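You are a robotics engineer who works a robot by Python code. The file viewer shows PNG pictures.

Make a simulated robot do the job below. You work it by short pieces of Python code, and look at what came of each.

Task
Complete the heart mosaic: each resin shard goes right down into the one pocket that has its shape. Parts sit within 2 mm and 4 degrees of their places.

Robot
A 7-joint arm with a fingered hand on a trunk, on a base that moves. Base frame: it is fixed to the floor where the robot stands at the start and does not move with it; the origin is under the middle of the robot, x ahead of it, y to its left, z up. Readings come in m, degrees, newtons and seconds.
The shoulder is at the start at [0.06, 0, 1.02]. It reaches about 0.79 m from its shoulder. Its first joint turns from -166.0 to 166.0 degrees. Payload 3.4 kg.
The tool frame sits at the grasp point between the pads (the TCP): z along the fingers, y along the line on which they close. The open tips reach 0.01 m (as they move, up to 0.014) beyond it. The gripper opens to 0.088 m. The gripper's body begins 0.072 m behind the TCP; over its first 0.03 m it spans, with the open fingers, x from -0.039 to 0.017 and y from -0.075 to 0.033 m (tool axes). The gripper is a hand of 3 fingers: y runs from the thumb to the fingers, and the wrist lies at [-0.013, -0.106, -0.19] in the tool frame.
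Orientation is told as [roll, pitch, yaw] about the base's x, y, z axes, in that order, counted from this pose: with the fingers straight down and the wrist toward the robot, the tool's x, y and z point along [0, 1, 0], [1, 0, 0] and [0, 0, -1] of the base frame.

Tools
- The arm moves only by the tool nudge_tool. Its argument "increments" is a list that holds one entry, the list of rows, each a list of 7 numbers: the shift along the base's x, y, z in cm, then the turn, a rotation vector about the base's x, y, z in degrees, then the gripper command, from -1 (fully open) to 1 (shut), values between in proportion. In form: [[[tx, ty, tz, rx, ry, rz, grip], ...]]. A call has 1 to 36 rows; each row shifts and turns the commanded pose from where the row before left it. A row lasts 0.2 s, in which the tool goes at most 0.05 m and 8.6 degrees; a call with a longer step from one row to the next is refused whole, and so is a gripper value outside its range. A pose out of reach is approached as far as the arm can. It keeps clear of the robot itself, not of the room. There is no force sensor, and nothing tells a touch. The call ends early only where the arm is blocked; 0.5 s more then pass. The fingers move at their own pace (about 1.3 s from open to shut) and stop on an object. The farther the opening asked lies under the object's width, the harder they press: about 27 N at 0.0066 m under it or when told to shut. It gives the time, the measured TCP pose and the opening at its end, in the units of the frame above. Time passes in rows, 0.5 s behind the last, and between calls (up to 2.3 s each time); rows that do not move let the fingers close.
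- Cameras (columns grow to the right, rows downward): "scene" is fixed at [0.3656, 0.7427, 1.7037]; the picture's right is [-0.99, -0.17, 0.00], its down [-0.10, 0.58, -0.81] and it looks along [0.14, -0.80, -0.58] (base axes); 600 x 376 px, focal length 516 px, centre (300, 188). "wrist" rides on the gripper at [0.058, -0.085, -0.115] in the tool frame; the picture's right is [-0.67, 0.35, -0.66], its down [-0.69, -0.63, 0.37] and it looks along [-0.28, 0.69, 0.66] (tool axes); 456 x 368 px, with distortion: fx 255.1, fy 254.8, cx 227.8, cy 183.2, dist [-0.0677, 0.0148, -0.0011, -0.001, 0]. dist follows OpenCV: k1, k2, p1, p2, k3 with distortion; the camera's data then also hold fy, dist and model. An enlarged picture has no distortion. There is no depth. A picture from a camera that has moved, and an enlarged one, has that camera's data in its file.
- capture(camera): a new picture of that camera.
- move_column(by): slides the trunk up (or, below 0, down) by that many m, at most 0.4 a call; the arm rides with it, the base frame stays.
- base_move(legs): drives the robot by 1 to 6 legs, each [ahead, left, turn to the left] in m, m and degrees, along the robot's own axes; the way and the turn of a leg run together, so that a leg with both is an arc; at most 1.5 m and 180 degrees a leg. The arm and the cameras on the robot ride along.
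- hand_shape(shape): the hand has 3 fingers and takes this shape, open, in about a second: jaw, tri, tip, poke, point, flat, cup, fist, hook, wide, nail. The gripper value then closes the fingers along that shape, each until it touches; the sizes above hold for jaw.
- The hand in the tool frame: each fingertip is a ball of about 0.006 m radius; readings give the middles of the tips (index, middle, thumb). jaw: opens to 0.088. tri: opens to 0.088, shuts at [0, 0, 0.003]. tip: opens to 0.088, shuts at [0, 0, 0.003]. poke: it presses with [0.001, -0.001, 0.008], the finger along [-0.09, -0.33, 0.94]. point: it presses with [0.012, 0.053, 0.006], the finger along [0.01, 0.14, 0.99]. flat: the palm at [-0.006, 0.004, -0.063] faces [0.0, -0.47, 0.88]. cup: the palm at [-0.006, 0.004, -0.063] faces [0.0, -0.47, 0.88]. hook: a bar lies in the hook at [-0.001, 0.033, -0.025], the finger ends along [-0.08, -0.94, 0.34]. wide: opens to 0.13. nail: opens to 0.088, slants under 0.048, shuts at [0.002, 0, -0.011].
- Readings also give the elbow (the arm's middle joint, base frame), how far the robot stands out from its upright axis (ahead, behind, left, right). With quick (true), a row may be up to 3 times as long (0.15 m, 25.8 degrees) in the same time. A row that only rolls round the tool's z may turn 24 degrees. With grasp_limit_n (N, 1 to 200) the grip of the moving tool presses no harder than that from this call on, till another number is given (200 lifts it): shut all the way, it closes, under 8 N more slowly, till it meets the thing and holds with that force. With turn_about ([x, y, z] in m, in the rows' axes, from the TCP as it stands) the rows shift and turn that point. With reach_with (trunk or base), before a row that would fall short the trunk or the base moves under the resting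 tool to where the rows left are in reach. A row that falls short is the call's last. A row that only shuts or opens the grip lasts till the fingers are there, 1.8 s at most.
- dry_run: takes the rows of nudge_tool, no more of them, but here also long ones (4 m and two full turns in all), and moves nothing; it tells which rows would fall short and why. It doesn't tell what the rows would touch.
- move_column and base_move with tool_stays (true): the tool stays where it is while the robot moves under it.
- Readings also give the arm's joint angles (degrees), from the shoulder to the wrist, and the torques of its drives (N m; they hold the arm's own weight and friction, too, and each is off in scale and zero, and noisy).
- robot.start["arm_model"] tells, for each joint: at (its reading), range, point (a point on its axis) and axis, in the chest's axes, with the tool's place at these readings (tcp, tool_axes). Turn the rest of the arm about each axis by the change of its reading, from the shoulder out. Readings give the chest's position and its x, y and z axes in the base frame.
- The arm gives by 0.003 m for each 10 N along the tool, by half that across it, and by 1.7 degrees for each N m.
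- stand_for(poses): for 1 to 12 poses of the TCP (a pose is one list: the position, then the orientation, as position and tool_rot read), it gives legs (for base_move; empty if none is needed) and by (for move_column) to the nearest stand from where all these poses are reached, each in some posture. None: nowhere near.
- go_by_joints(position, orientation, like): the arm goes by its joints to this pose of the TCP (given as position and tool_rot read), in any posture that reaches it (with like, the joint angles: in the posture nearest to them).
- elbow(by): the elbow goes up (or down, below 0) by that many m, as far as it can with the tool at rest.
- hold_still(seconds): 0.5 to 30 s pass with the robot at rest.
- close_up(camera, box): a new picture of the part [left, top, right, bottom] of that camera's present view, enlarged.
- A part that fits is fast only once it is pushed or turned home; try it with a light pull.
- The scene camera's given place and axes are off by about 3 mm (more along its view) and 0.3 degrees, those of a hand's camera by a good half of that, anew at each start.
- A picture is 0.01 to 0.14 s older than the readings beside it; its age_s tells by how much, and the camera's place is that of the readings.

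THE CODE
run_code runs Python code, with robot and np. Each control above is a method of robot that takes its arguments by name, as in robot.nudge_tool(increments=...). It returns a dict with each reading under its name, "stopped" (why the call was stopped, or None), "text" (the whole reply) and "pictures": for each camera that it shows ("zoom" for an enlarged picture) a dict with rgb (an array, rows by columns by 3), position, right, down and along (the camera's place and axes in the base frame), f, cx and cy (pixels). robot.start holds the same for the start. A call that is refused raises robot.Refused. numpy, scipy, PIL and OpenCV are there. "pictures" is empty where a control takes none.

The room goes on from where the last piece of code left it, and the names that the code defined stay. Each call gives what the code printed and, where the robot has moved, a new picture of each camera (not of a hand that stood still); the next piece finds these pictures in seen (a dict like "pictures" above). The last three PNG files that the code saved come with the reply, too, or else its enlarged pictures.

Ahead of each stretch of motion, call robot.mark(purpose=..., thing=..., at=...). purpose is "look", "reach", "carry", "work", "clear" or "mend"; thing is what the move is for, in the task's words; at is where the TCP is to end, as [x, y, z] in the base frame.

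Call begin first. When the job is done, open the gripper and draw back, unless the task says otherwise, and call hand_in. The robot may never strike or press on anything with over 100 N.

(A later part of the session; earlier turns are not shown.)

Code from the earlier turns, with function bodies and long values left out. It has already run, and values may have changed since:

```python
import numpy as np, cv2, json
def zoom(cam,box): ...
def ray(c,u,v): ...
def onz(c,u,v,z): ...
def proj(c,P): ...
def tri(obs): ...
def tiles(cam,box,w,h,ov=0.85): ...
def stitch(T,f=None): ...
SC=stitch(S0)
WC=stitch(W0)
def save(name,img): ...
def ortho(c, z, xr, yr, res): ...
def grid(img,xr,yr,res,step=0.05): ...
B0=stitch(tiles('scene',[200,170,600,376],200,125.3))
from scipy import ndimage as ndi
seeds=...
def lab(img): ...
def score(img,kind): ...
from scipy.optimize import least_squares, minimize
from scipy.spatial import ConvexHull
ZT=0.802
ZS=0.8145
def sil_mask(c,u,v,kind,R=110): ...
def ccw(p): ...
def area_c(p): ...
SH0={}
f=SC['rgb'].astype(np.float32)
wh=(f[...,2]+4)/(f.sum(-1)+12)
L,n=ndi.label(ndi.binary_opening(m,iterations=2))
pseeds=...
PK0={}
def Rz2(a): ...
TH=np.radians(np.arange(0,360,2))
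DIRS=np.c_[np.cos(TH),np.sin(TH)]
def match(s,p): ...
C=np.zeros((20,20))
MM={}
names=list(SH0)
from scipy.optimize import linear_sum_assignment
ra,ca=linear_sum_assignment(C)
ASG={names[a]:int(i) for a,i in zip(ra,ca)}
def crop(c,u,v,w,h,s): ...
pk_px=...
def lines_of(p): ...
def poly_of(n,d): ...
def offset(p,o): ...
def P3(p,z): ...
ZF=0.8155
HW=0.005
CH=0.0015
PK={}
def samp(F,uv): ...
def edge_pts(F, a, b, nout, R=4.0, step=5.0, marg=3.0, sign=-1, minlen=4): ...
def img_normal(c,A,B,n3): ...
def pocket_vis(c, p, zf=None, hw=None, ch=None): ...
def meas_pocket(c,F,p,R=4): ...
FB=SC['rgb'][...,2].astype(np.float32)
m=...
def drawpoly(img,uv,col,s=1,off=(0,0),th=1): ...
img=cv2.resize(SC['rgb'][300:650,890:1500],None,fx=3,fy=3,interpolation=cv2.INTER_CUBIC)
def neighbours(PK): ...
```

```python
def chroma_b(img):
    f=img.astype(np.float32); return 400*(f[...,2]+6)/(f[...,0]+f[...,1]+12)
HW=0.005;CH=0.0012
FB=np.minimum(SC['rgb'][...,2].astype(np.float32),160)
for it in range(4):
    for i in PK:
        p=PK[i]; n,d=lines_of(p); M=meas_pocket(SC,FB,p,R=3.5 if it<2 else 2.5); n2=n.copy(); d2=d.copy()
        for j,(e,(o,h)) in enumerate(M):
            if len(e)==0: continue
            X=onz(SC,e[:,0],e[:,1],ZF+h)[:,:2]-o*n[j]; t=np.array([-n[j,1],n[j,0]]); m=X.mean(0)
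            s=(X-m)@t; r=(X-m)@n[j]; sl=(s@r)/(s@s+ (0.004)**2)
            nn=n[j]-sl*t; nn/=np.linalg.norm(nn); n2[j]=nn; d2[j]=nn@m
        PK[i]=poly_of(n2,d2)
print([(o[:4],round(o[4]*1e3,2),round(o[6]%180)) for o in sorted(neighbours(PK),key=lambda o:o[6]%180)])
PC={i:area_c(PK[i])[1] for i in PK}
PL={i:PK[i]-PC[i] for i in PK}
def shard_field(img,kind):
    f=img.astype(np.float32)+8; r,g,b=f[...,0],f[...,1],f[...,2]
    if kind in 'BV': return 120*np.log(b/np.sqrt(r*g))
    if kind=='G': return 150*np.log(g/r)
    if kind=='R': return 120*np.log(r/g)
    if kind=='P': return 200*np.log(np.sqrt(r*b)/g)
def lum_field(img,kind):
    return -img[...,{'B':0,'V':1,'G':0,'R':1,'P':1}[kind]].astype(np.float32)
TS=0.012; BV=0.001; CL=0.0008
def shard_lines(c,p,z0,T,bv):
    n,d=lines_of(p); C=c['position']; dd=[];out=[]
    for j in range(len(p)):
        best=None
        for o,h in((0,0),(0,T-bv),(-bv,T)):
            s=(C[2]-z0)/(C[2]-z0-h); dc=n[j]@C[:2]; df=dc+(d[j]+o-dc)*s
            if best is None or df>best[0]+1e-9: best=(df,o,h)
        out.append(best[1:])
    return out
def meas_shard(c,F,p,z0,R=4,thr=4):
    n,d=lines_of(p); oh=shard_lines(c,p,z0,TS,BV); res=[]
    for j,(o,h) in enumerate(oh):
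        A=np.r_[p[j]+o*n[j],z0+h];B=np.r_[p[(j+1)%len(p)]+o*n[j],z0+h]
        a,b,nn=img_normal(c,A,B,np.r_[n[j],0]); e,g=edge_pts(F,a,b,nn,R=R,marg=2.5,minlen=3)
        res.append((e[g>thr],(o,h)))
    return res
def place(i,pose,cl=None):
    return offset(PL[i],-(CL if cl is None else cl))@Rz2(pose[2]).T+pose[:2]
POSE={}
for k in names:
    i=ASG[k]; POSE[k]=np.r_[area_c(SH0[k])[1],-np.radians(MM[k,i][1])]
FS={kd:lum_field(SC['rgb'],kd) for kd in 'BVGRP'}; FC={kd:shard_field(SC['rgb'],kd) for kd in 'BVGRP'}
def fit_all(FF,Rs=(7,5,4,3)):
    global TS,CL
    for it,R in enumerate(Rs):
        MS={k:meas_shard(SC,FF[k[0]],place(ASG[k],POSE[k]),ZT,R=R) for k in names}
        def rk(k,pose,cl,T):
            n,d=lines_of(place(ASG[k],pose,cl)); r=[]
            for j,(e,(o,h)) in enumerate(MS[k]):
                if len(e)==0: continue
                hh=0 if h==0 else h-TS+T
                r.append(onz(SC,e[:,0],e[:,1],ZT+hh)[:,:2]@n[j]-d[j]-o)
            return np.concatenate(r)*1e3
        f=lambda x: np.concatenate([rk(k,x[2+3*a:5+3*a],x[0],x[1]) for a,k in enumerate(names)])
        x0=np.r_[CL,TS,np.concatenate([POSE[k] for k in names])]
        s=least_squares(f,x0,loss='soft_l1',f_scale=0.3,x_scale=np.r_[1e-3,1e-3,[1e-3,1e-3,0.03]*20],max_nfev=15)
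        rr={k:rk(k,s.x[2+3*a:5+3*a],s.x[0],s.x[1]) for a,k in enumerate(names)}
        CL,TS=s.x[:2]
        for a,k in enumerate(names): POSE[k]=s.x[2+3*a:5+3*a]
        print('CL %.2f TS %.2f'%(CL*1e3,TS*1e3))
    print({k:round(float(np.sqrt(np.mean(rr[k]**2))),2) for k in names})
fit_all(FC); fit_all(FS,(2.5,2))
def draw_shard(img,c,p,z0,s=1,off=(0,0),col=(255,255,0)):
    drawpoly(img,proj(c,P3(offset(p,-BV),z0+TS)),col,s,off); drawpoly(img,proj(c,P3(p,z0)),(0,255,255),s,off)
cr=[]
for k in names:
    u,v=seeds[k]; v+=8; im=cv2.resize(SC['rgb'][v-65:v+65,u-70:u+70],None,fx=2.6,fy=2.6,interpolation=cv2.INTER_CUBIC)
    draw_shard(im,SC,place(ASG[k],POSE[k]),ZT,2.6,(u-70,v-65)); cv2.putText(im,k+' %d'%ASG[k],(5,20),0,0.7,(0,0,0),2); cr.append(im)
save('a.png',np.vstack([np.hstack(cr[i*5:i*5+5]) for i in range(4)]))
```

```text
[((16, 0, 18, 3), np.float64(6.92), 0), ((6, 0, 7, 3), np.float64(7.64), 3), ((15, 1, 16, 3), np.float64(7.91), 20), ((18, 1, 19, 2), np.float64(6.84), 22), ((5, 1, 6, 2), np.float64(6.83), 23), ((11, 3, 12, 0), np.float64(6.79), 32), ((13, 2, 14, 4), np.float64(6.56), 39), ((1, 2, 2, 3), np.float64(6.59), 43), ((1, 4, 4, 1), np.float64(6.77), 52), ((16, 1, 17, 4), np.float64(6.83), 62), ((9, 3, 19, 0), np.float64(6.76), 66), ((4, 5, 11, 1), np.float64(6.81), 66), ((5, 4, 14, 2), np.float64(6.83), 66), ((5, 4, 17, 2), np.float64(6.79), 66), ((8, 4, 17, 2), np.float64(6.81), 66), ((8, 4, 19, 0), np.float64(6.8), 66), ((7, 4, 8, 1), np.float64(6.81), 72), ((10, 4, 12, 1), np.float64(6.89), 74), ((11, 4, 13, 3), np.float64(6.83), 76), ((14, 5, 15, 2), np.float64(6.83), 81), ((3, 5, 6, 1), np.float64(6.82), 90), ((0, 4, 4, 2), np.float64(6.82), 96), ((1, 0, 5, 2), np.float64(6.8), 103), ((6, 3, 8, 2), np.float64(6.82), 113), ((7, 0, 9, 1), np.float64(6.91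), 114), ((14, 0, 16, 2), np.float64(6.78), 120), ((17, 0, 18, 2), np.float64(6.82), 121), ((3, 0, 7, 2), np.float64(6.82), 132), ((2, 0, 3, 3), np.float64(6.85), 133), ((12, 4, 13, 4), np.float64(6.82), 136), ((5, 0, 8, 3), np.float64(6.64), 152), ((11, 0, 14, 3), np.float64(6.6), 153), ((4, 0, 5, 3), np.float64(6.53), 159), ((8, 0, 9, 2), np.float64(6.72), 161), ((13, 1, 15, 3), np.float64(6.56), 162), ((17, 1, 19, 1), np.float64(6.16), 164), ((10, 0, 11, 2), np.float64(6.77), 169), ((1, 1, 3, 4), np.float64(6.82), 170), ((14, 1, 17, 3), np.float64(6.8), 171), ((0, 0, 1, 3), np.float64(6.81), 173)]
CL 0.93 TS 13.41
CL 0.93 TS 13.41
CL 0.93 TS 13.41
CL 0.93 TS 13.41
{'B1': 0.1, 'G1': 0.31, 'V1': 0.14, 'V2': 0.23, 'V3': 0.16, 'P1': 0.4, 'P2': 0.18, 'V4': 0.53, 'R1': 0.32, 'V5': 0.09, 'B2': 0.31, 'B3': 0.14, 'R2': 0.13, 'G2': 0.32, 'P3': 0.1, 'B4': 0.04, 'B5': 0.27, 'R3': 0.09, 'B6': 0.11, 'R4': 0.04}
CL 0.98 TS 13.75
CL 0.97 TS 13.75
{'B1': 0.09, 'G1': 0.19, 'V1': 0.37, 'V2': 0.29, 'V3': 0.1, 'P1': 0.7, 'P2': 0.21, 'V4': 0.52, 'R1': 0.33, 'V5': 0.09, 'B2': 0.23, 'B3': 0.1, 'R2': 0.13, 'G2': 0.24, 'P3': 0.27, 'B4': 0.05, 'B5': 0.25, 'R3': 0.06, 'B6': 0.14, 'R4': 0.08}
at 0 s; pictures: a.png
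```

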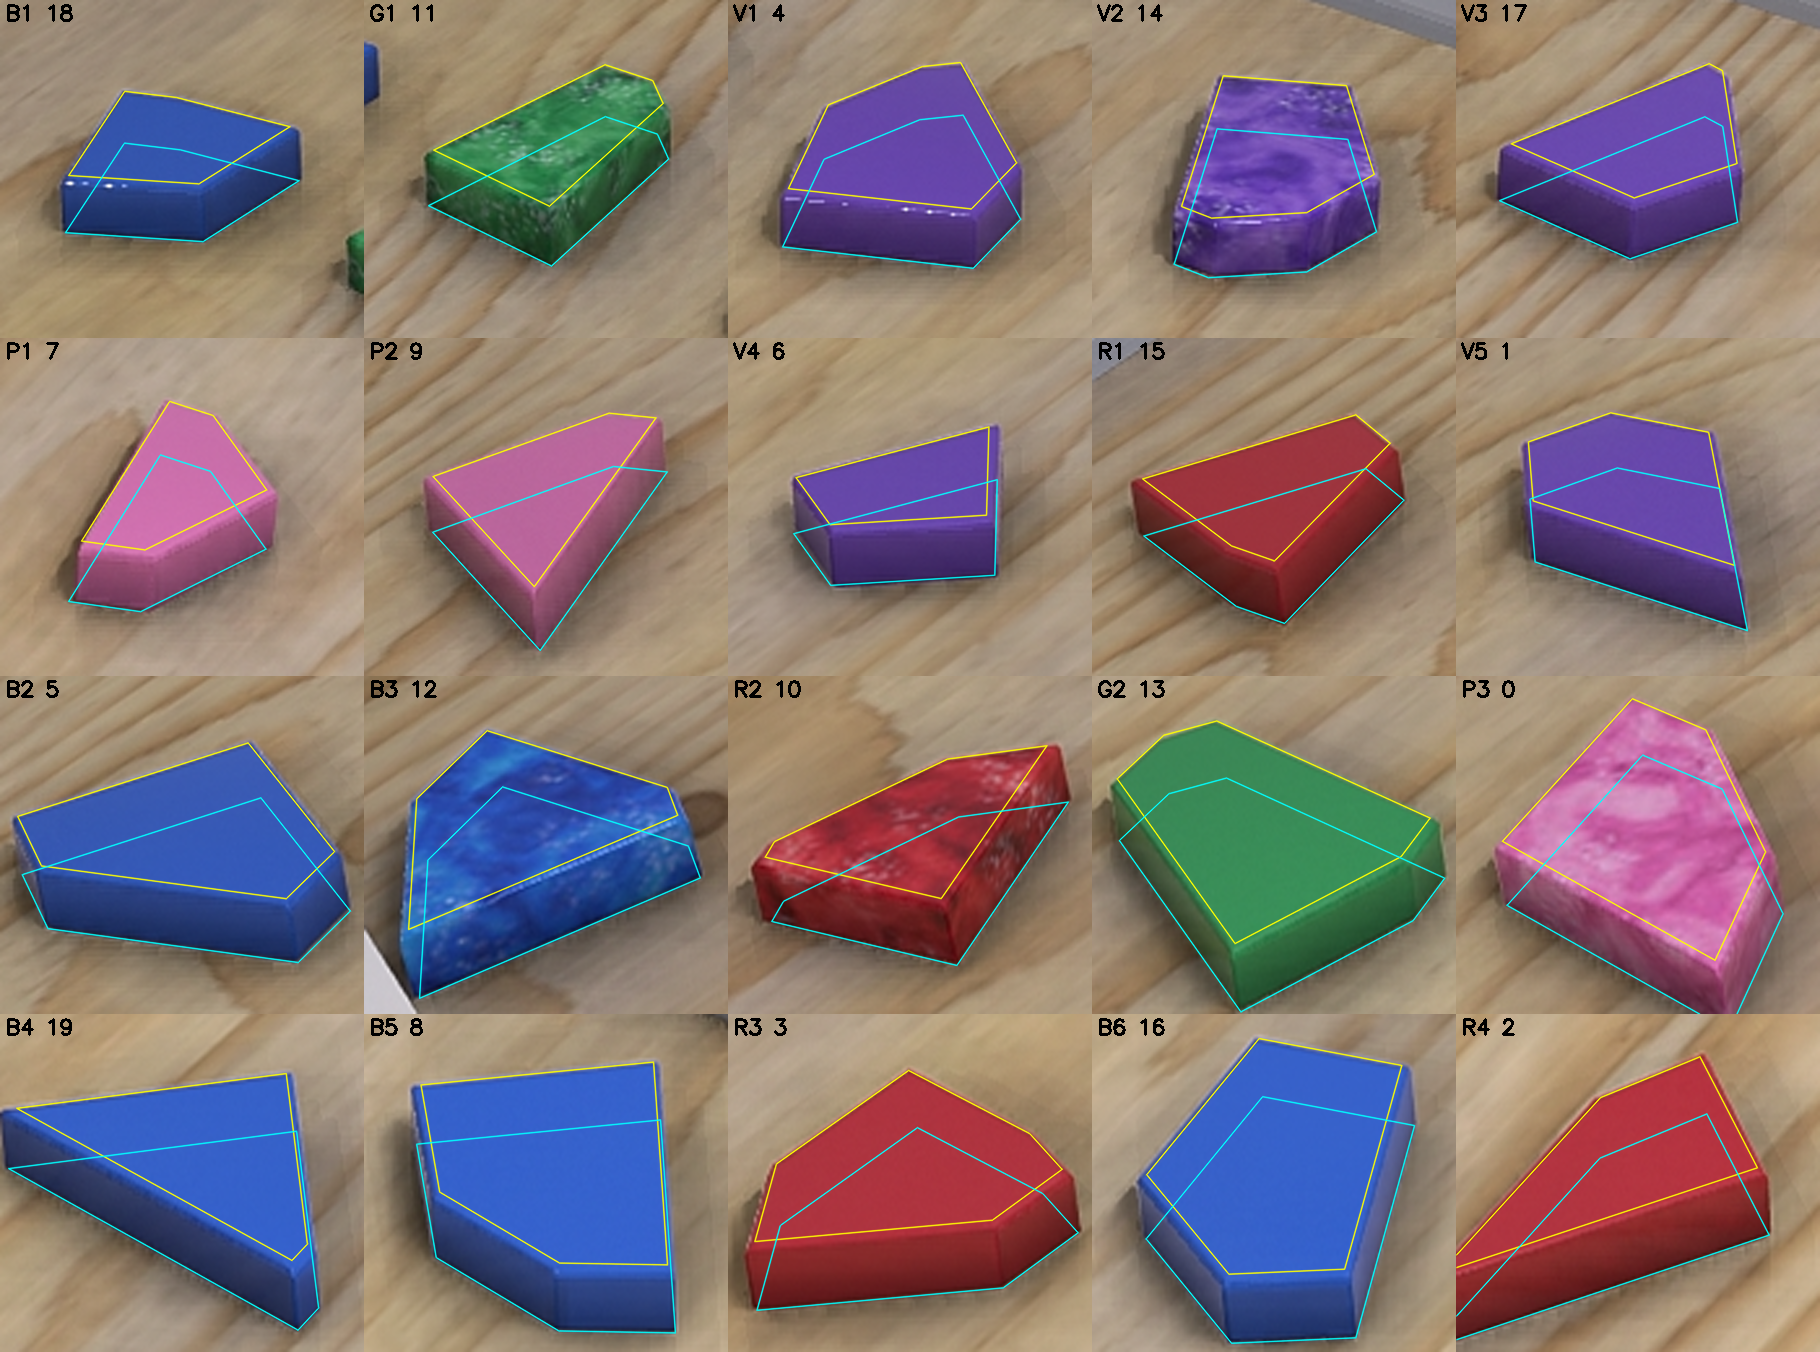

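```python
for (i,j,k,l) in [(6,0,7,3),(15,1,16,3)]:
    n,d=lines_of(PK[i]); n2,d2=lines_of(PK[k]); n[j]=-n2[l]; d[j]=-d2[l]-0.0068; PK[i]=poly_of(n,d)
PC={i:area_c(PK[i])[1] for i in PK}; PL={i:PK[i]-PC[i] for i in PK}
fit_all(FC,(3,2.5))
PHI=np.radians(-23.6); U=np.array([np.cos(PHI),np.sin(PHI)]); V=np.array([-np.sin(PHI),np.cos(PHI)])
def uvw(P): P=np.asarray(P); return np.r_[P[:2]@U,P[:2]@V,P[2:]]
for k in names: print(k,ASG[k],uvw(POSE[k][:2]).round(3),'turn %.0f'%((-np.degrees(POSE[k][2])+180)%360-180),uvw(PC[ASG[k]]).round(3))
P,res=tri([(SC,(197,862)),(WC,(568,103))]); print('sign corner',uvw(P).round(3),res)
sc0=robot.start['pictures']['scene']
d=ray(sc0,61,161); t=(uvw(P)[1]-uvw(sc0['position'])[1])/uvw(d)[1]; print('sign top',uvw(sc0['position']+t*d).round(3))
for nm,p in dict(back1=(30,583),back2=(935,0),r1=(1010,0),r2=(1858,284)).items(): print(nm,uvw(onz(SC,*p,0.802)).round(3))
print('edge',uvw(onz(B0,627,10,0.802)),uvw(onz(B0,187,517,0.802)),'leg',uvw(onz(B0,503,518,0.0)),uvw(onz(B0,477,505,0.0)))
ring=np.array([(828,465),(836,425),(850,410),(840,505),(880,548),(930,568),(985,574),(1030,563),(1058,535),(1063,505)],float)
for z in (0.80,0.82,0.84,0.866):
    X=onz(B0,ring[:,0],ring[:,1],z)[:,:2]; A=np.c_[2*X,np.ones(len(X))]; s=np.linalg.lstsq(A,(X**2).sum(1),rcond=None)[0]
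    print(z,s[:2].round(3),np.sqrt(s[2]+s[:2]@s[:2]).round(3),onz(B0,755,362,z).round(3),onz(B0,765,615,z).round(3),onz(B0,752,615,z-0.01).round(3))
from scipy.spatial.transform import Rotation as Rot
AM=robot.start['arm_model']; Q0=np.radians(AM['at']); QR=np.radians(AM['range']); PT=np.array(AM['point']); AX=np.array(AM['axis']); AX/=np.linalg.norm(AX,axis=1,keepdims=True)
T0p=np.array(AM['tcp']); T0R=np.array(AM['tool_axes']).T
def rotm(a,t):
    K=np.array([[0,-a[2],a[1]],[a[2],0,-a[0]],[-a[1],a[0],0]]); return np.eye(3)+np.sin(t)*K+(1-np.cos(t))*K@K
def fk(q):
    R=np.eye(3); p=np.zeros(3); pts=[];axs=[]
    for i in range(7):
        pts.append(R@PT[i]+p); axs.append(R@AX[i]); Ri=rotm(AX[i],q[i]-Q0[i]); p=p+R@(PT[i]-Ri@PT[i]); R=R@Ri
    return R@T0p+p,R@T0R,np.array(pts),np.array(axs)
print(fk(np.zeros(7))[0].round(3)); print(fk(np.zeros(7))[2].round(3)); print(fk(np.zeros(7))[3].round(2))
```

```text
CL 0.90 TS 13.29
CL 0.89 TS 13.27
{'B1': 0.13, 'G1': 0.27, 'V1': 0.11, 'V2': 0.2, 'V3': 0.19, 'P1': 0.41, 'P2': 0.19, 'V4': 0.29, 'R1': 0.13, 'V5': 0.08, 'B2': 0.21, 'B3': 0.15, 'R2': 0.13, 'G2': 0.3, 'P3': 0.1, 'B4': 0.04, 'B5': 0.28, 'R3': 0.08, 'B6': 0.1, 'R4': 0.04}
B1 18 [ 0.957 -0.361] turn -152 [ 0.603 -0.077]
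G1 11 [ 0.883 -0.372] turn -172 [ 0.726 -0.095]
V1 4 [ 0.805 -0.372] turn 70 [ 0.737 -0.148]
V2 14 [ 0.721 -0.398] turn -25 [ 0.687 -0.091]
V3 17 [ 0.639 -0.398] turn -68 [ 0.639 -0.104]
P1 7 [ 0.542 -0.377] turn -135 [ 0.623 -0.191]
P2 9 [ 0.996 -0.211] turn 24 [ 0.576 -0.146]
V4 6 [ 0.891 -0.207] turn 78 [ 0.658 -0.177]
R1 15 [ 1.024 -0.08 ] turn 32 [ 0.674 -0.033]
V5 1 [ 0.913 -0.074] turn 150 [ 0.721 -0.199]
B2 5 [0.98 0.03] turn 116 [ 0.684 -0.148]
B3 12 [1.018 0.218] turn -2 [ 0.755 -0.043]
R2 10 [0.935 0.16 ] turn -7 [ 0.762 -0.086]
G2 13 [0.806 0.088] turn -85 [ 0.715 -0.028]
P3 0 [0.838 0.181] turn 108 [ 0.762 -0.192]
B4 19 [0.679 0.105] turn -177 [ 0.573 -0.107]
B5 8 [0.589 0.072] turn -127 [ 0.623 -0.144]
R3 3 [0.729 0.181] turn -17 [ 0.672 -0.214]
B6 16 [0.643 0.173] turn -163 [ 0.643 -0.058]
R4 2 [0.542 0.207] turn -81 [ 0.714 -0.232]
sign corner [0.889 0.298 0.806] [np.float64(0.0004715568947303259), np.float64(0.00047155689473037094)]
sign top [1.038 0.298 1.067]
back1 [1.097 0.214 0.802]
back2 [ 1.089 -0.448  0.802]
r1 [ 1.051 -0.473  0.802]
r2 [ 0.5   -0.471  0.802]
edge [ 0.48624625 -0.47248403  0.802     ] [0.48624367 0.28957873 0.802     ] leg [ 5.33367903e-01 -4.18085087e-01 -2.22044605e-16] [ 0.57218636 -0.41775675  0.        ]
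0.8 [ 0.033 -0.054] 0.081 [ 0.157 -0.149  0.8  ] [0.166 0.081 0.8  ] [0.172 0.075 0.79 ]
0.82 [ 0.04  -0.036] 0.079 [ 0.162 -0.13   0.82 ] [0.17  0.096 0.82 ] [0.176 0.09  0.81 ]
0.84 [ 0.047 -0.019] 0.077 [ 0.167 -0.11   0.84 ] [0.174 0.11  0.84 ] [0.18  0.104 0.83 ]
0.866 [0.057 0.004] 0.075 [ 0.173 -0.084  0.866] [0.18  0.129 0.866] [0.186 0.123 0.856]
[0.092 0.013 0.786]
[[ 0.061  0.    -0.153]
 [ 0.061 -0.     0.   ]
 [ 0.061 -0.     0.078]
 [ 0.096  0.     0.261]
 [ 0.062 -0.     0.36 ]
 [ 0.062 -0.     0.571]
 [ 0.062 -0.     0.641]]
[[-0.  0. -1.]
 [-0.  1.  0.]
 [ 0. -0.  1.]
 [-0.  1.  0.]
 [ 0.  0.  1.]
 [-0.  1.  0.]
 [ 0.  0.  1.]]
at 0 s; pictures: none, as the robot has not moved
```

```python
B1=stitch(tiles('scene',[430,255,600,376],100,62.6)); save('a.png',B1['rgb'])
B2_=stitch(tiles('wrist',[0,170,110,368],76,61.3)); save('b.png',B2_['rgb'])
r=robot.stand_for(poses=[[*POSE['R1'][:2],0.815,0,0,-23.6],[*PC[15],0.83,0,0,8]]); print(r['text'])
r=robot.stand_for(poses=[[*POSE['B3'][:2],0.815,0,0,-10],[*PC[12],0.83,0,0,-12]]); print(r['text'])
```

```text
legs: [[0.375, -0.225, 0.0], [0.0, 0.0, 30.0]]
by: -0.2
legs: [[0.375, -0.225, 0.0], [0.0, 0.0, -15.0]]
by: -0.2
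at 0 s; pictures: scene, wrist, a.png, b.png
```

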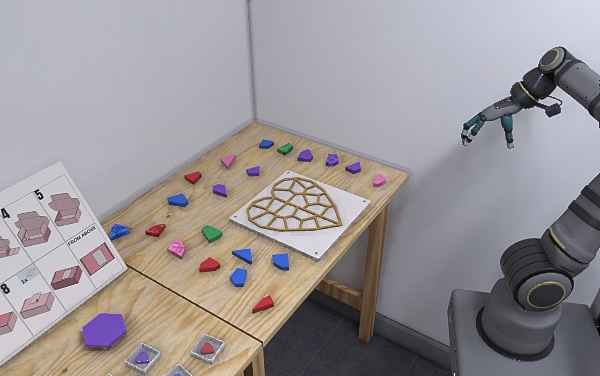

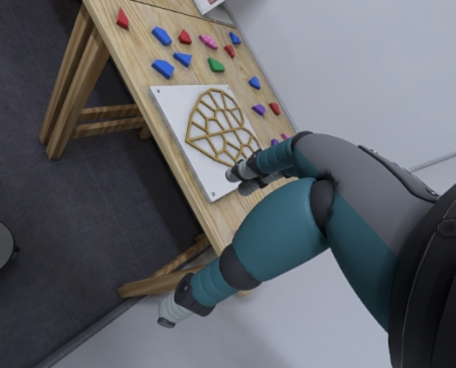

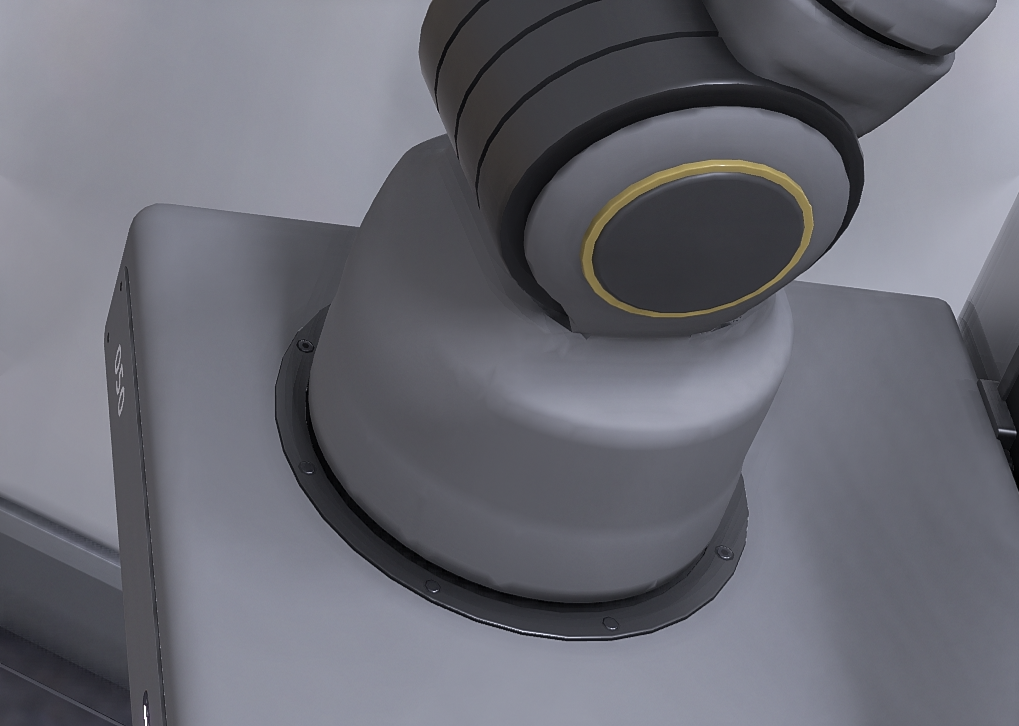

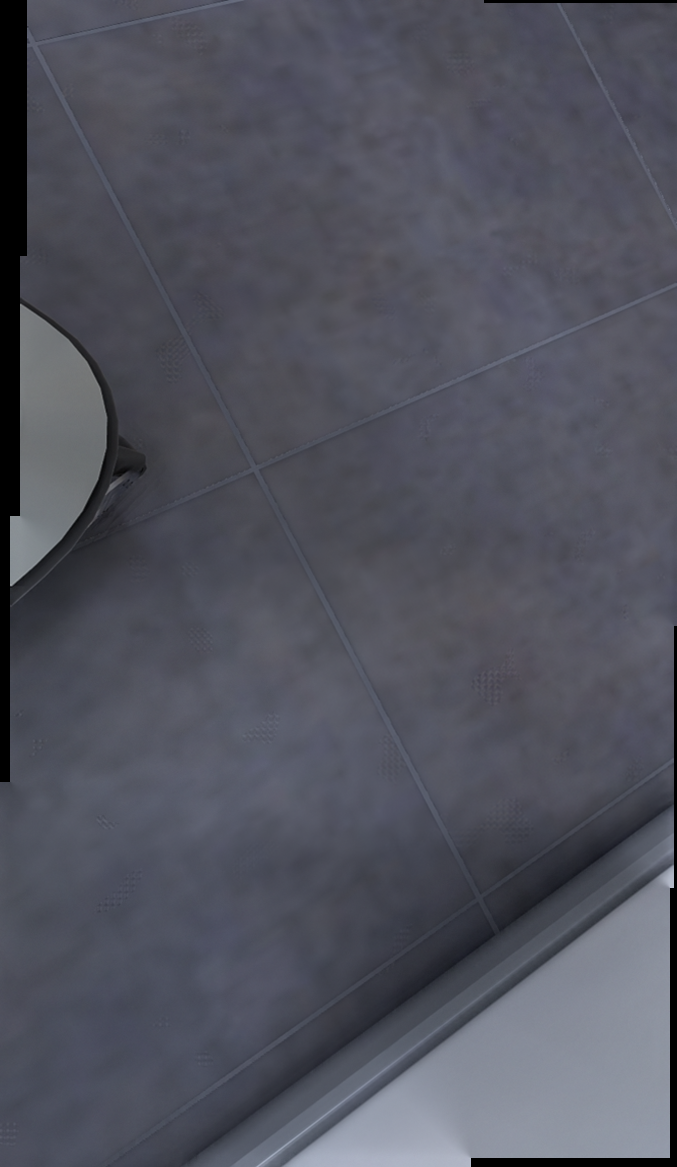

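```python
def onx(c,u,v,x):
    d=ray(c,u,v); return c['position']+d*(x-c['position'][0])/d[0]
for xf in (0.175,0.18,0.185):
    print(xf,[onx(B1,*p,xf).round(3).tolist() for p in [(104,335),(130,725),(133,222),(121,287),(108,338),(165,725)]])
print([onz(B1,*p,0.862).round(3).tolist() for p in [(140,210),(170,725),(945,300),(1015,480)]])
def ray_contact(p,x,sgn,r):
    # ball of radius r moving along -sgn*y at lateral x against convex polygon p (tool 2D coords); returns centre y, normal, contact point
    best=None; n,d=lines_of(p)
    for j in range(len(p)):
        a,b=p[j],p[(j+1)%len(p)]
        if n[j,1]*sgn>1e-3:
            y=(d[j]+r-n[j,0]*x)/n[j,1]; c=np.array([x,y])-r*n[j]; t=(c-a)@(b-a)/((b-a)@(b-a))
            if 0<=t<=1 and (best is None or y*sgn>best[0]*sgn): best=(y,n[j],c,min(t,1-t)*np.linalg.norm(b-a),j)
        if abs(a[0]-x)<r:
            y=a[1]+sgn*np.sqrt(r*r-(a[0]-x)**2)
            if best is None or y*sgn>best[0]*sgn+1e-9: best=(y,(np.array([x,y])-a)/r,a,0.0,-1)
    return best
# planar grasp frame: Y = closing axis (thumb->fingers) at angle psi in the pocket's frame; X2 = right of Y (so tool x = -X2)
def gframe(psi): return np.array([[np.sin(psi),-np.cos(psi)],[np.cos(psi),np.sin(psi)]])
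XI,XM,XT=-0.005,0.0095,0.0
def grasp_eval(i,psi,off):
    p=offset(PL[i],-CL)@gframe(psi).T
    cs=[ray_contact(p,off+XI,1,0.006),ray_contact(p,off+XM,1,0.006),ray_contact(p,off+XT,-1,0.006)]
    if any(c is None for c in cs): return None
    ang=[np.degrees(np.arcsin(np.clip(c[1][0],-1,1))) for c in cs]
    return dict(i=i,psi=psi,off=off,ang=ang,y=[c[0] for c in cs],cm=[c[3] for c in cs],edge=[c[4] for c in cs],cp=[c[2] for c in cs])
GR={}
for i in PK:
    L=[]
    for a in range(0,360,3):
        for off in np.arange(-0.012,0.0121,0.001):
            g=grasp_eval(i,np.radians(a),off)
            if g is None: continue
            if max(map(abs,g['ang']))>30 or min(g['cm'])<0.002: continue
            L.append(g)
    GR[i]=L
    best={}
    for g in L:
        key=tuple(g['edge']); s=max(map(abs,g['ang']))+abs(g['off']+0.001)*600+max(0,0.004-min(g['cm']))*3000+abs(g['y'][0]-g['y'][1])*1000
        g['s']=s
        if key not in best or s<best[key]['s']: best[key]=g
    print(i,len(L))
    for key,g in sorted(best.items(),key=lambda t:t[1]['s']): print('    ',key,'psi %.0f off %.0f s %.0f'%(np.degrees(g['psi'])+23.6,g['off']*1e3,g['s']),np.round(g['ang']),'w %.0f dy %.1f'%((max(g['y'][:2])-g['y'][2]-0.012)*1e3,(g['y'][0]-g['y'][1])*1e3),np.round(np.array(g['cm'])*1e3))
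```

```text
(5, 5, 2) psi 96 off 0 s 16 [-9. -9. -6.] w 55 dy -2.3 [ 3.  3. 11.]
     (2, 2, 4) psi 258 off -10 s 24 [-12. -12. -15.] w 58 dy -3.2 [7. 6. 4.]
     (3, 3, 0) psi 339 off -4 s 25 [-18. -18. -15.] w 41 dy -4.7 [24. 13.  4.]
     (5, 4, 2) psi 84 off 4 s 25 [-21.  21.   6.] w 55 dy -0.7 [ 6.  4. 13.]
     (1, 0, 3) psi 168 off 0 s 28 [-27.  24.   9.] w 37 dy -0.4 [ 5.  5. 23.]
     (0, 0, 3) psi 159 off 8 s 31 [15. 15. 18.] w 37 dy 4.0 [ 3.  4. 25.]
     (0, 5, 2) psi 114 off -3 s 36 [-30.   9. -24.] w 54 dy -3.7 [7. 4. 3.]
     (2, 2, 0) psi 297 off 11 s 41 [27. 27. 27.] w 48 dy 7.3 [5. 7. 9.]
     (0, 0, 2) psi 117 off -12 s 46 [-27. -27. -27.] w 49 dy -7.3 [ 2.  3. 11.]
     (1, 1, 4) psi 225 off 11 s 47 [30. 30. 18.] w 49 dy 8.3 [16.  3.  4.]
16 517
     (4, 4, 2) psi 135 off 1 s 13 [9. 9. 9.] w 51 dy 2.4 [4. 6. 4.]
     (3, 3, 0) psi 33 off -1 s 13 [-11. -11.  -9.] w 35 dy -2.7 [20. 10. 10.]
     (0, 0, 3) psi 213 off 0 s 14 [ 9.  9. 11.] w 34 dy 2.2 [ 4. 15. 19.]
     (2, 2, 4) psi 318 off -7 s 23 [ -6.  -6. -12.] w 49 dy -1.5 [ 2.  2. 12.]
     (1, 1, 4) psi 285 off 3 s 29 [19. 19. 21.] w 47 dy 5.1 [6. 5. 4.]
     (3, 3, 1) psi 66 off 4 s 31 [22. 22. 20.] w 38 dy 5.9 [12. 17.  4.]
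     (4, 4, 1) psi 108 off -11 s 33 [-18. -18. -22.] w 43 dy -4.7 [6. 4. 8.]
     (1, 1, 3) psi 249 off -12 s 36 [-17. -17. -25.] w 32 dy -4.3 [ 7.  4. 20.]
17 493
     (2, 2, 4) psi 267 off -1 s 4 [-3. -3. -2.] w 33 dy -0.8 [21. 19. 10.]
     (4, 4, 2) psi 87 off 0 s 4 [2. 2. 3.] w 33 dy 0.5 [ 4.  7. 27.]
     (3, 3, 1) psi 372 off 5 s 14 [-3. -3. -4.] w 52 dy -0.8 [13.  4.  2.]
     (0, 0, 3) psi 168 off -1 s 33 [23. 23. 27.] w 48 dy 6.2 [ 7. 12.  5.]
     (3, 3, 0) psi 351 off -6 s 36 [-24. -24. -26.] w 43 dy -6.4 [12.  4. 16.]
     (2, 2, 0) psi 297 off 6 s 39 [27. 27. 28.] w 34 dy 7.3 [17. 21.  5.]
     (0, 0, 2) psi 120 off -12 s 48 [-25. -25. -30.] w 30 dy -6.7 [17.  2. 26.]
18 559
     (2, 2, 0) psi 324 off 6 s 10 [-1. -1. -5.] w 38 dy -0.2 [11.  4.  5.]
     (2, 2, 4) psi 315 off -1 s 12 [-10. -10.  -9.] w 38 dy -2.5 [8. 7. 5.]
     (0, 4, 2) psi 135 off -5 s 13 [-4.  9. 10.] w 38 dy 1.2 [ 5.  9. 11.]
     (1, 1, 3) psi 216 off -1 s 14 [-10. -10. -12.] w 37 dy -2.6 [19.  5. 15.]
     (3, 3, 1) psi 36 off -1 s 15 [12. 12. 10.] w 37 dy 3.0 [10.  7. 13.]
     (4, 4, 2) psi 135 off 5 s 16 [ 9.  9. 10.] w 36 dy 2.4 [ 4. 11.  9.]
19 278
     (0, 0, 2) psi 249 off -1 s 28 [-21. -21. -23.] w 34 dy -5.6 [30. 17.  9.]
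     (0, 0, 3) psi 294 off -1 s 30 [24. 24. 24.] w 35 dy 6.4 [16. 31.  6.]
     (2, 2, 0) psi 69 off 2 s 31 [23. 23. 21.] w 31 dy 6.1 [ 4. 20. 28.]
     (3, 3, 0) psi 114 off -7 s 34 [-24. -24. -24.] w 30 dy -6.4 [20.  4. 30.]
     (3, 3, 1) psi 162 off 3 s 39 [24. 24. 25.] w 50 dy 6.5 [18. 13.  2.]
4 446
     (5, 5, 1) psi 84 off -6 s 13 [-6. -6. -8.] w 45 dy -1.6 [17.  4.  5.]
     (0, 0, 3) psi 192 off -4 s 18 [ 9.  9. 14.] w 58 dy 2.4 [ 4. 19.  4.]
     (1, 1, 5) psi 261 off 7 s 18 [5. 5. 9.] w 45 dy 1.3 [ 3.  4. 13.]
     (5, 5, 2) psi 105 off -1 s 19 [15. 15. 15.] w 45 dy 3.9 [12.  9.  6.]
     (5, 4, 1) psi 72 off 0 s 21 [-18.  20.   4.] w 46 dy -0.6 [7. 4. 6.]
     (2, 2, 5) psi 285 off -7 s 22 [-15. -15. -15.] w 42 dy -3.8 [20.  5. 10.]
     (1, 1, 4) psi 243 off -3 s 23 [-13. -13. -11.] w 50 dy -3.3 [3. 4. 2.]
     (4, 4, 1) psi 60 off 8 s 24 [ 8.  8. 16.] w 46 dy 2.0 [4. 7. 4.]
     (2, 1, 5) psi 279 off 3 s 26 [-21.  23.  -9.] w 43 dy -0.5 [ 6.  4. 18.]
     (0, 0, 4) psi 207 off 5 s 35 [24. 24. 25.] w 50 dy 6.6 [ 5. 20. 13.]
     (4, 4, 0) psi 27 off -7 s 35 [-25. -25. -24.] w 51 dy -6.8 [ 5.  5. 12.]
     (4, 3, 0) psi 24 off 2 s 35 [-28.  -2. -21.] w 57 dy -5.1 [9. 4. 4.]
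0 536
     (4, 4, 1) psi 123 off -2 s 13 [ 3.  3. 11.] w 44 dy 0.8 [ 5. 19.  5.]
     (2, 2, 0) psi 363 off -1 s 17 [14. 14. 14.] w 36 dy 3.5 [ 8. 11. 11.]
     (0, 0, 2) psi 183 off -2 s 18 [-14. -14. -14.] w 36 dy -3.6 [19.  4. 16.]
     (1, 1, 4) psi 306 off 7 s 18 [-8. -8. -6.] w 47 dy -2.2 [ 3. 10.  3.]
     (0, 0, 3) psi 204 off 9 s 20 [ 7.  7. -1.] w 41 dy 1.8 [17.  2.  2.]
     (3, 2, 0) psi 372 off -12 s 32 [-11.  23.   5.] w 40 dy 2.4 [4. 7. 4.]
     (2, 2, 4) psi 324 off -9 s 37 [-25. -25. -24.] w 38 dy -6.9 [14.  4. 11.]
     (4, 4, 2) psi 144 off 8 s 37 [24. 24. 25.] w 37 dy 6.5 [ 4. 20. 13.]
     (2, 1, 4) psi 321 off 0 s 38 [-28.   7. -21.] w 44 dy -4.5 [9. 3. 2.]
1 375
     (3, 3, 1) psi 375 off -1 s 2 [-2. -2. -1.] w 37 dy -0.5 [ 8. 23.  4.]
     (2, 2, 4) psi 252 off -1 s 7 [5. 5. 4.] w 36 dy 1.3 [22.  8.  4.]
     (1, 1, 3) psi 195 off 5 s 9 [1. 1. 2.] w 36 dy 0.2 [3. 3. 9.]
     (4, 4, 2) psi 72 off -8 s 12 [-4. -4. -5.] w 35 dy -0.9 [4. 4. 8.]
     (2, 1, 3) psi 219 off 2 s 36 [-28.  25. -22.] w 37 dy -1.7 [7. 4. 2.]
     (3, 3, 2) psi 42 off 6 s 36 [25. 25. 25.] w 32 dy 6.8 [ 4. 20. 11.]
     (2, 2, 3) psi 222 off -9 s 37 [-25. -25. -25.] w 32 dy -6.7 [20.  4. 13.]
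2 352
     (3, 3, 1) psi 69 off -6 s 7 [2. 2. 3.] w 24 dy 0.5 [ 8. 22.  4.]
     (2, 1, 3) psi 264 off 2 s 20 [-17.  12. -17.] w 23 dy -1.4 [ 7.  4. 12.]
     (3, 3, 2) psi 84 off 0 s 22 [17. 17. 17.] w 23 dy 4.4 [ 9. 24.  4.]
     (2, 2, 3) psi 264 off -9 s 27 [-17. -17. -17.] w 19 dy -4.4 [19.  4. 24.]
5 459
     (3, 3, 0) psi 360 off -7 s 9 [-3. -3. -4.] w 49 dy -0.6 [ 9. 18.  4.]
     (4, 4, 2) psi 108 off 4 s 26 [18. 18. 17.] w 53 dy 4.7 [17. 14.  4.]
     (1, 1, 4) psi 249 off -1 s 27 [22. 22. 21.] w 44 dy 5.8 [11. 22.  9.]
     (4, 4, 1) psi 69 off -4 s 30 [-21. -21. -22.] w 42 dy -5.6 [19.  4. 22.]
     (1, 1, 3) psi 207 off -1 s 30 [-20. -20. -24.] w 45 dy -5.4 [20.  4.  9.]
     (3, 3, 1) psi 24 off 0 s 30 [21. 21. 23.] w 44 dy 5.7 [ 4. 19. 12.]
     (3, 2, 0) psi 333 off 7 s 34 [-30.  28.  23.] w 54 dy 0.1 [5. 5. 7.]
     (1, 0, 3) psi 198 off 8 s 36 [-29.  22. -15.] w 48 dy -1.2 [5. 5. 4.]
3 305
     (3, 3, 0) psi 339 off 3 s 6 [ 3.  3. -3.] w 38 dy 0.6 [10.  5.  4.]
     (5, 5, 2) psi 93 off -1 s 26 [-21. -21. -21.] w 39 dy -5.5 [16.  7.  7.]
     (4, 3, 0) psi 357 off -6 s 28 [-17.  21. -21.] w 39 dy 1.9 [3. 8. 3.]
     (2, 2, 5) psi 273 off 3 s 29 [21. 21. 21.] w 35 dy 5.5 [ 4.  7. 19.]
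     (5, 5, 3) psi 135 off 3 s 30 [21. 21. 21.] w 35 dy 5.6 [ 4. 19. 10.]
     (3, 3, 5) psi 315 off -7 s 31 [-21. -21. -21.] w 33 dy -5.7 [ 9.  5. 14.]
     (0, 5, 3) psi 141 off -6 s 34 [-15.  27.  15.] w 38 dy 2.9 [4. 7. 4.]
6 534
     (2, 2, 0) psi 39 off -1 s 13 [ -8.  -8. -11.] w 29 dy -2.1 [17. 13. 13.]
     (0, 0, 2) psi 216 off -1 s 13 [ 8.  8. 11.] w 29 dy 2.0 [ 7. 11. 19.]
     (1, 1, 3) psi 306 off -1 s 15 [12. 12. 11.] w 40 dy 3.1 [10. 10.  7.]
     (3, 3, 1) psi 126 off -5 s 20 [-11. -11. -12.] w 38 dy -2.8 [ 4.  3. 13.]
8 549
     (4, 4, 1) psi 93 off -1 s 4 [3. 3. 3.] w 38 dy 0.7 [15. 19.  7.]
     (1, 1, 4) psi 273 off 3 s 6 [-3. -3. -3.] w 39 dy -0.7 [ 4.  8. 18.]
     (0, 0, 3) psi 180 off 3 s 9 [-5. -5. -5.] w 47 dy -1.2 [19.  4.  4.]
     (2, 1, 4) psi 294 off 0 s 24 [-23.  18. -24.] w 38 dy -0.0 [ 5.  6. 12.]
     (4, 4, 2) psi 114 off 5 s 34 [24. 24. 23.] w 38 dy 6.4 [12. 21.  5.]
     (2, 2, 0) psi 339 off 3 s 34 [22. 22. 26.] w 44 dy 5.8 [4. 6. 9.]
     (0, 0, 2) psi 162 off -6 s 34 [-23. -23. -25.] w 43 dy -6.0 [20.  4. 11.]
     (3, 2, 0) psi 345 off -5 s 35 [-10.  28.  20.] w 48 dy 3.8 [4. 8. 4.]
     (2, 2, 4) psi 297 off -12 s 41 [-20. -20. -27.] w 33 dy -5.3 [ 7.  3. 24.]
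7 405
     (1, 1, 3) psi 222 off -1 s 17 [-13. -13. -14.] w 27 dy -3.2 [26. 15.  9.]
     (3, 3, 1) psi 42 off 2 s 19 [14. 14. 13.] w 26 dy 3.6 [ 5. 15. 25.]
     (1, 1, 4) psi 255 off 5 s 30 [20. 20. 21.] w 29 dy 5.4 [22. 18.  5.]
     (4, 4, 1) psi 78 off -12 s 36 [-18. -18. -23.] w 25 dy -4.6 [ 9.  3. 21.]
9 368
     (0, 0, 2) psi 204 off -1 s 24 [-19. -19. -20.] w 36 dy -4.9 [32. 22. 10.]
     (2, 2, 0) psi 381 off -1 s 26 [17. 17. 22.] w 36 dy 4.3 [ 4. 19. 29.]
     (0, 0, 3) psi 246 off -1 s 30 [23. 23. 24.] w 39 dy 6.3 [18. 33.  5.]
     (3, 3, 1) psi 114 off 4 s 33 [24. 24. 24.] w 54 dy 6.5 [23. 13.  4.]
     (3, 3, 0) psi 66 off -8 s 35 [-24. -24. -23.] w 33 dy -6.5 [20.  4. 33.]
at 0 s; pictures: none, as the robot has not moved
```

```python
for xf in (0.175,0.18,0.185):
    print(xf,[onx(B1,*p,xf).round(3).tolist() for p in [(104,335),(130,725),(133,222),(121,287),(108,338),(165,725)]])
print([onz(B1,*p,0.862).round(3).tolist() for p in [(140,210),(170,725),(945,300),(1015,480)]])
for i in (12,10,13,11,15,14):
    best={}
    for g in GR[i]:
        key=tuple(g['edge'])
        if key not in best or g['s']<best[key]['s']: best[key]=g
    print(i)
    for key,g in sorted(best.items(),key=lambda t:t[1]['s'])[:6]: print('    ',key,'psi %.0f off %.0f s %.0f'%(np.degrees(g['psi'])+23.6,g['off']*1e3,g['s']),np.round(g['ang']),'w %.0f dy %.1f'%((max(g['y'][:2])-g['y'][2]-0.012)*1e3,(g['y'][0]-g['y'][1])*1e3),np.round(np.array(g['cm'])*1e3))
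```

```text
0.175 [[0.175, -0.069, 0.818], [0.175, 0.093, 0.812], [0.175, -0.067, 0.88], [0.175, -0.061, 0.852], [0.175, -0.062, 0.824], [0.175, 0.127, 0.862]]
0.18 [[0.18, -0.048, 0.841], [0.18, 0.11, 0.836], [0.18, -0.046, 0.901], [0.18, -0.04, 0.875], [0.18, -0.041, 0.848], [0.18, 0.143, 0.884]]
0.185 [[0.185, -0.026, 0.865], [0.185, 0.127, 0.859], [0.185, -0.025, 0.923], [0.185, -0.019, 0.897], [0.185, -0.02, 0.871], [0.185, 0.159, 0.906]]
[[0.168, -0.091, 0.862], [0.173, 0.127, 0.862], [-0.11, -0.095, 0.862], [-0.111, -0.016, 0.862]]
12
     (3, 3, 0) psi 51 off -2 s 10 [5. 5. 8.] w 45 dy 1.2 [17.  5.  4.]
     (4, 4, 2) psi 174 off -1 s 21 [14. 14. 17.] w 41 dy 3.6 [11. 24. 10.]
     (2, 2, 4) psi 357 off 0 s 25 [-14. -14. -17.] w 42 dy -3.7 [ 3.  3. 16.]
     (3, 2, 0) psi 36 off 5 s 30 [-10.  25.  23.] w 44 dy 1.6 [6. 5. 4.]
     (1, 0, 3) psi 252 off 5 s 32 [-26.  13. -26.] w 46 dy -2.0 [6. 4. 9.]
     (3, 3, 1) psi 72 off -1 s 33 [26. 26. 26.] w 45 dy 7.0 [ 8. 13.  5.]
10
     (0, 0, 3) psi 201 off 9 s 21 [ 8.  8. -3.] w 37 dy 1.9 [17.  2.  2.]
     (4, 4, 1) psi 111 off -1 s 22 [13. 13. 18.] w 38 dy 3.4 [ 4. 17.  4.]
     (2, 2, 0) psi 354 off -1 s 24 [16. 16. 19.] w 31 dy 4.2 [ 9.  9. 10.]
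     (0, 0, 2) psi 177 off -2 s 24 [-16. -16. -19.] w 30 dy -4.3 [20.  5. 16.]
     (3, 2, 0) psi 363 off -12 s 41 [-15.  25.  10.] w 36 dy 3.6 [2. 9. 2.]
13
     (5, 5, 2) psi 72 off -1 s 11 [-8. -8. -9.] w 56 dy -2.1 [11.  9.  4.]
     (5, 5, 3) psi 90 off 2 s 15 [10. 10. 10.] w 55 dy 2.5 [ 5. 15.  7.]
     (1, 1, 4) psi 174 off -1 s 17 [-12. -12. -14.] w 37 dy -3.0 [23. 10. 23.]
     (4, 4, 1) psi 354 off -1 s 17 [14. 14. 12.] w 38 dy 3.6 [16. 21. 18.]
     (3, 2, 5) psi 261 off -1 s 19 [-19.  18.  -1.] w 54 dy 0.2 [ 5.  4. 14.]
     (0, 5, 3) psi 99 off -5 s 23 [-9. 19.  1.] w 56 dy 1.9 [5. 7. 5.]
11
     (1, 1, 4) psi 276 off 1 s 8 [6. 6. 4.] w 54 dy 1.5 [13.  8.  4.]
     (2, 2, 0) psi 366 off -1 s 11 [-7. -7. -9.] w 30 dy -1.8 [18. 17. 23.]
     (0, 0, 2) psi 186 off -1 s 11 [9. 9. 7.] w 30 dy 2.3 [15. 22. 24.]
     (1, 1, 3) psi 261 off -3 s 29 [ -9.  -9. -25.] w 52 dy -2.4 [17.  5.  5.]
     (4, 3, 1) psi 81 off -7 s 29 [-19.  25.   9.] w 53 dy 0.4 [6. 5. 4.]
15
     (4, 4, 2) psi 108 off -1 s 3 [-0. -0. -3.] w 45 dy -0.0 [ 6. 12.  4.]
     (0, 4, 2) psi 120 off -8 s 21 [ -6.  12. -15.] w 45 dy 1.3 [4. 8. 4.]
     (3, 3, 1) psi 24 off -1 s 24 [18. 18. 20.] w 37 dy 4.8 [ 9. 22. 15.]
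     (1, 1, 3) psi 204 off -1 s 25 [-20. -20. -18.] w 37 dy -5.2 [22.  7. 17.]
     (3, 3, 0) psi 336 off -4 s 40 [-30. -30. -30.] w 46 dy -8.3 [21.  4.  6.]
14
     (2, 2, 5) psi 276 off -1 s 10 [6. 6. 9.] w 54 dy 1.4 [5. 8. 9.]
     (3, 3, 1) psi 366 off -1 s 12 [9. 9. 9.] w 37 dy 2.3 [17. 21.  7.]
     (1, 1, 3) psi 186 off -5 s 14 [-9. -9. -9.] w 36 dy -2.3 [17.  4. 25.]
     (5, 5, 2) psi 96 off 0 s 16 [-9. -9. -6.] w 55 dy -2.3 [ 3.  3. 11.]
     (2, 2, 4) psi 258 off -10 s 24 [-12. -12. -15.] w 58 dy -3.2 [7. 6. 4.]
     (3, 3, 0) psi 339 off -4 s 25 [-18. -18. -15.] w 41 dy -4.7 [24. 13.  4.]
at 0 s; pictures: none, as the robot has not moved
```

```python
RD=np.array([[0,1,0],[1,0,0],[0,0,-1.]]).T
def Rtool(rpy): return Rot.from_euler('xyz',rpy,degrees=True).as_matrix()@RD
WR=np.array([-0.013,-0.106,-0.19]); SHO=np.array([0.061,0,0.0])
def ik(p,R,q,swz=None,iters=60):
    q=q.copy()
    for _ in range(iters):
        pp,RR,pts,axs=fk(q); e=np.r_[p-pp,Rot.from_matrix(R@RR.T).as_rotvec()*0.3]
        J=np.vstack([np.cross(axs,pp-pts).T,axs.T*0.3])
        if swz is not None: J=np.vstack([J,np.eye(7)[2]*0.1]); e=np.r_[e,(swz-q[2])*0.1]
        dq=J.T@np.linalg.solve(J@J.T+1e-4*np.eye(len(e)),e); dq*=min(1,0.3/np.abs(dq).max()); q+=dq
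        if np.linalg.norm(e)<1e-4: break
    return q,np.linalg.norm(e)
for dz in (-0.09,):
  for dist in (0.24,0.28,0.32,0.38,0.44,0.5,0.54,0.56):
    out=[]
    for sg in (1,-1):
      q=np.radians([0,40,0,90,0,20,0.]); row=[]
      for yaw in range(0,181,30):
        R=Rtool([0,0,sg*yaw]); W=SHO+[dist,0,dz]; q,e=ik(W-R@WR,R,q,0.0); row.append((sg*yaw,np.degrees(q[[1,3,4,5,6]]).round().astype(int).tolist() if e<1e-3 else None))
      out.append(row)
    print(dist,out[0]); 
```

```text
0.24 [(0, [29, 142, 0, -28, 0]), (30, [29, 142, -38, -29, 9]), (60, [29, 142, -72, -33, 14]), (90, [29, 142, -102, -38, 15]), (120, [29, 142, -129, -42, 12]), (150, [29, 142, -155, -45, 6]), (180, [29, 142, -180, -46, 0])]
0.28 [(0, [32, 133, 0, -22, 0]), (30, [32, 133, -45, -25, 17]), (60, [32, 133, -80, -32, 24]), (90, [32, 133, -108, -39, 23]), (120, [32, 133, -133, -46, 18]), (150, [32, 133, -157, -50, 9]), (180, [32, 133, -180, -52, 0])]
0.32 [(0, [36, 124, 0, -17, 0]), (30, [36, 124, -54, -22, 27]), (60, [36, 124, -89, -31, 34]), (90, [36, 124, -114, -41, 31]), (120, [36, 124, -137, -50, 23]), (150, [36, 124, -158, -55, 12]), (180, [36, 124, -180, -57, 0])]
0.38 [(0, [43, 109, 0, -9, 0]), (30, [43, 109, -75, -18, 49]), (60, [43, 109, -102, -32, 50]), (90, [43, 109, -122, -45, 42]), (120, [43, 109, -141, -56, 30]), (150, [43, 109, -160, -63, 15]), (180, [43, 109, -180, -65, 0])]
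0.44 [(0, [51, 91, 0, 0, 0]), (30, [51, 92, -103, -18, 79]), (60, [51, 92, -115, -35, 66]), (90, [51, 92, -129, -50, 52]), (120, [51, 92, -144, -63, 36]), (150, [51, 92, -161, -71, 19]), (180, [51, 92, -180, -74, 0])]
0.5 [(0, [62, 70, 0, 11, 0]), (30, [62, 70, 51, 23, -73]), (60, [62, 70, 53, 41, -99]), (90, [62, 70, 45, 58, -118]), (120, [62, 70, 33, 72, -137]), (150, [62, 70, 18, 82, -158]), (180, [62, 70, 0, 85, -180])]
0.54 [(0, [72, 50, 0, 21, 0]), (30, [72, 50, 37, 30, -58]), (60, [72, 50, 45, 47, -89]), (90, [72, 50, 42, 65, -111]), (120, [72, 50, 32, 80, -132]), (150, [72, 50, 17, 91, -155]), (180, [72, 50, 0, 95, -180])]
0.56 [(0, [81, 33, 0, 29, 0]), (30, [81, 33, 30, 37, -50]), (60, [81, 33, 41, 53, -82]), (90, [81, 33, 40, 71, -105]), (120, [81, 33, 31, 87, -128]), (150, [81, 33, 18, 98, -153]), (180, [81, 33, 0, 103, -180])]
at 0 s; pictures: none, as the robot has not moved
```

```python
r=robot.dry_run(increments=[[[30,15,-10,0,0,0,-1],[5,15,0,0,0,0,-1]]]); print(r)
r=robot.dry_run(increments=[[[30,15,-10,0,0,0,-1],[-5,20,0,0,0,90,-1],[0,0,0,0,0,-90,-1],[0,0,0,0,0,-100,-1],[0,0,0,0,0,100,-1],[0,0,0,0,0,100,-1]]]); print(r)
r=robot.dry_run(increments=[[[30,15,-10,0,0,0,-1],[50,15,0,0,0,0,-1]]]); print(r)
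```

```text
{'stopped': None, 'text': 'every row is in reach\nfingertips at the last pose, as now bent (base frame): [[0.517, -0.04, 0.986], [0.518, -0.054, 0.985], [0.418, -0.045, 0.987]]', 'every row is in reach': '', 'fingertips at the last pose, as now bent (base frame)': [[0.517, -0.04, 0.986], [0.518, -0.054, 0.985], [0.418, -0.045, 0.987]], 'pictures': {}}
{'stopped': None, 'text': 'every row is in reach\nfingertips at the last pose, as now bent (base frame): [[0.355, 0.053, 0.986], [0.369, 0.056, 0.985], [0.377, -0.044, 0.987]]', 'every row is in reach': '', 'fingertips at the last pose, as now bent (base frame)': [[0.355, 0.053, 0.986], [0.369, 0.056, 0.985], [0.377, -0.044, 0.987]], 'pictures': {}}
{'stopped': None, 'text': 'would fall short: row 2 (row 2: the arm is stretched; short by 0.224 m and 0.0 degrees; no clear posture reaches the last pose from here; it does with the base 0.3 m ahead and 0.0 to the left; with reach_with the robot looks for a place from which the rows are in reach)\nfingertips at the last pose, as now bent (base frame): [[0.967, -0.04, 0.986], [0.968, -0.054, 0.985], [0.868, -0.045, 0.987]]', 'would fall short': 'row 2 (row 2: the arm is stretched; short by 0.224 m and 0.0 degrees; no clear posture reaches the last pose from here; it does with the base 0.3 m ahead and 0.0 to the left; with reach_with the robot looks for a place from which the rows are in reach)', 'fingertips at the last pose, as now bent (base frame)': [[0.967, -0.04, 0.986], [0.968, -0.054, 0.985], [0.868, -0.045, 0.987]], 'pictures': {}}
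at 0 s; pictures: scene, wrist
```

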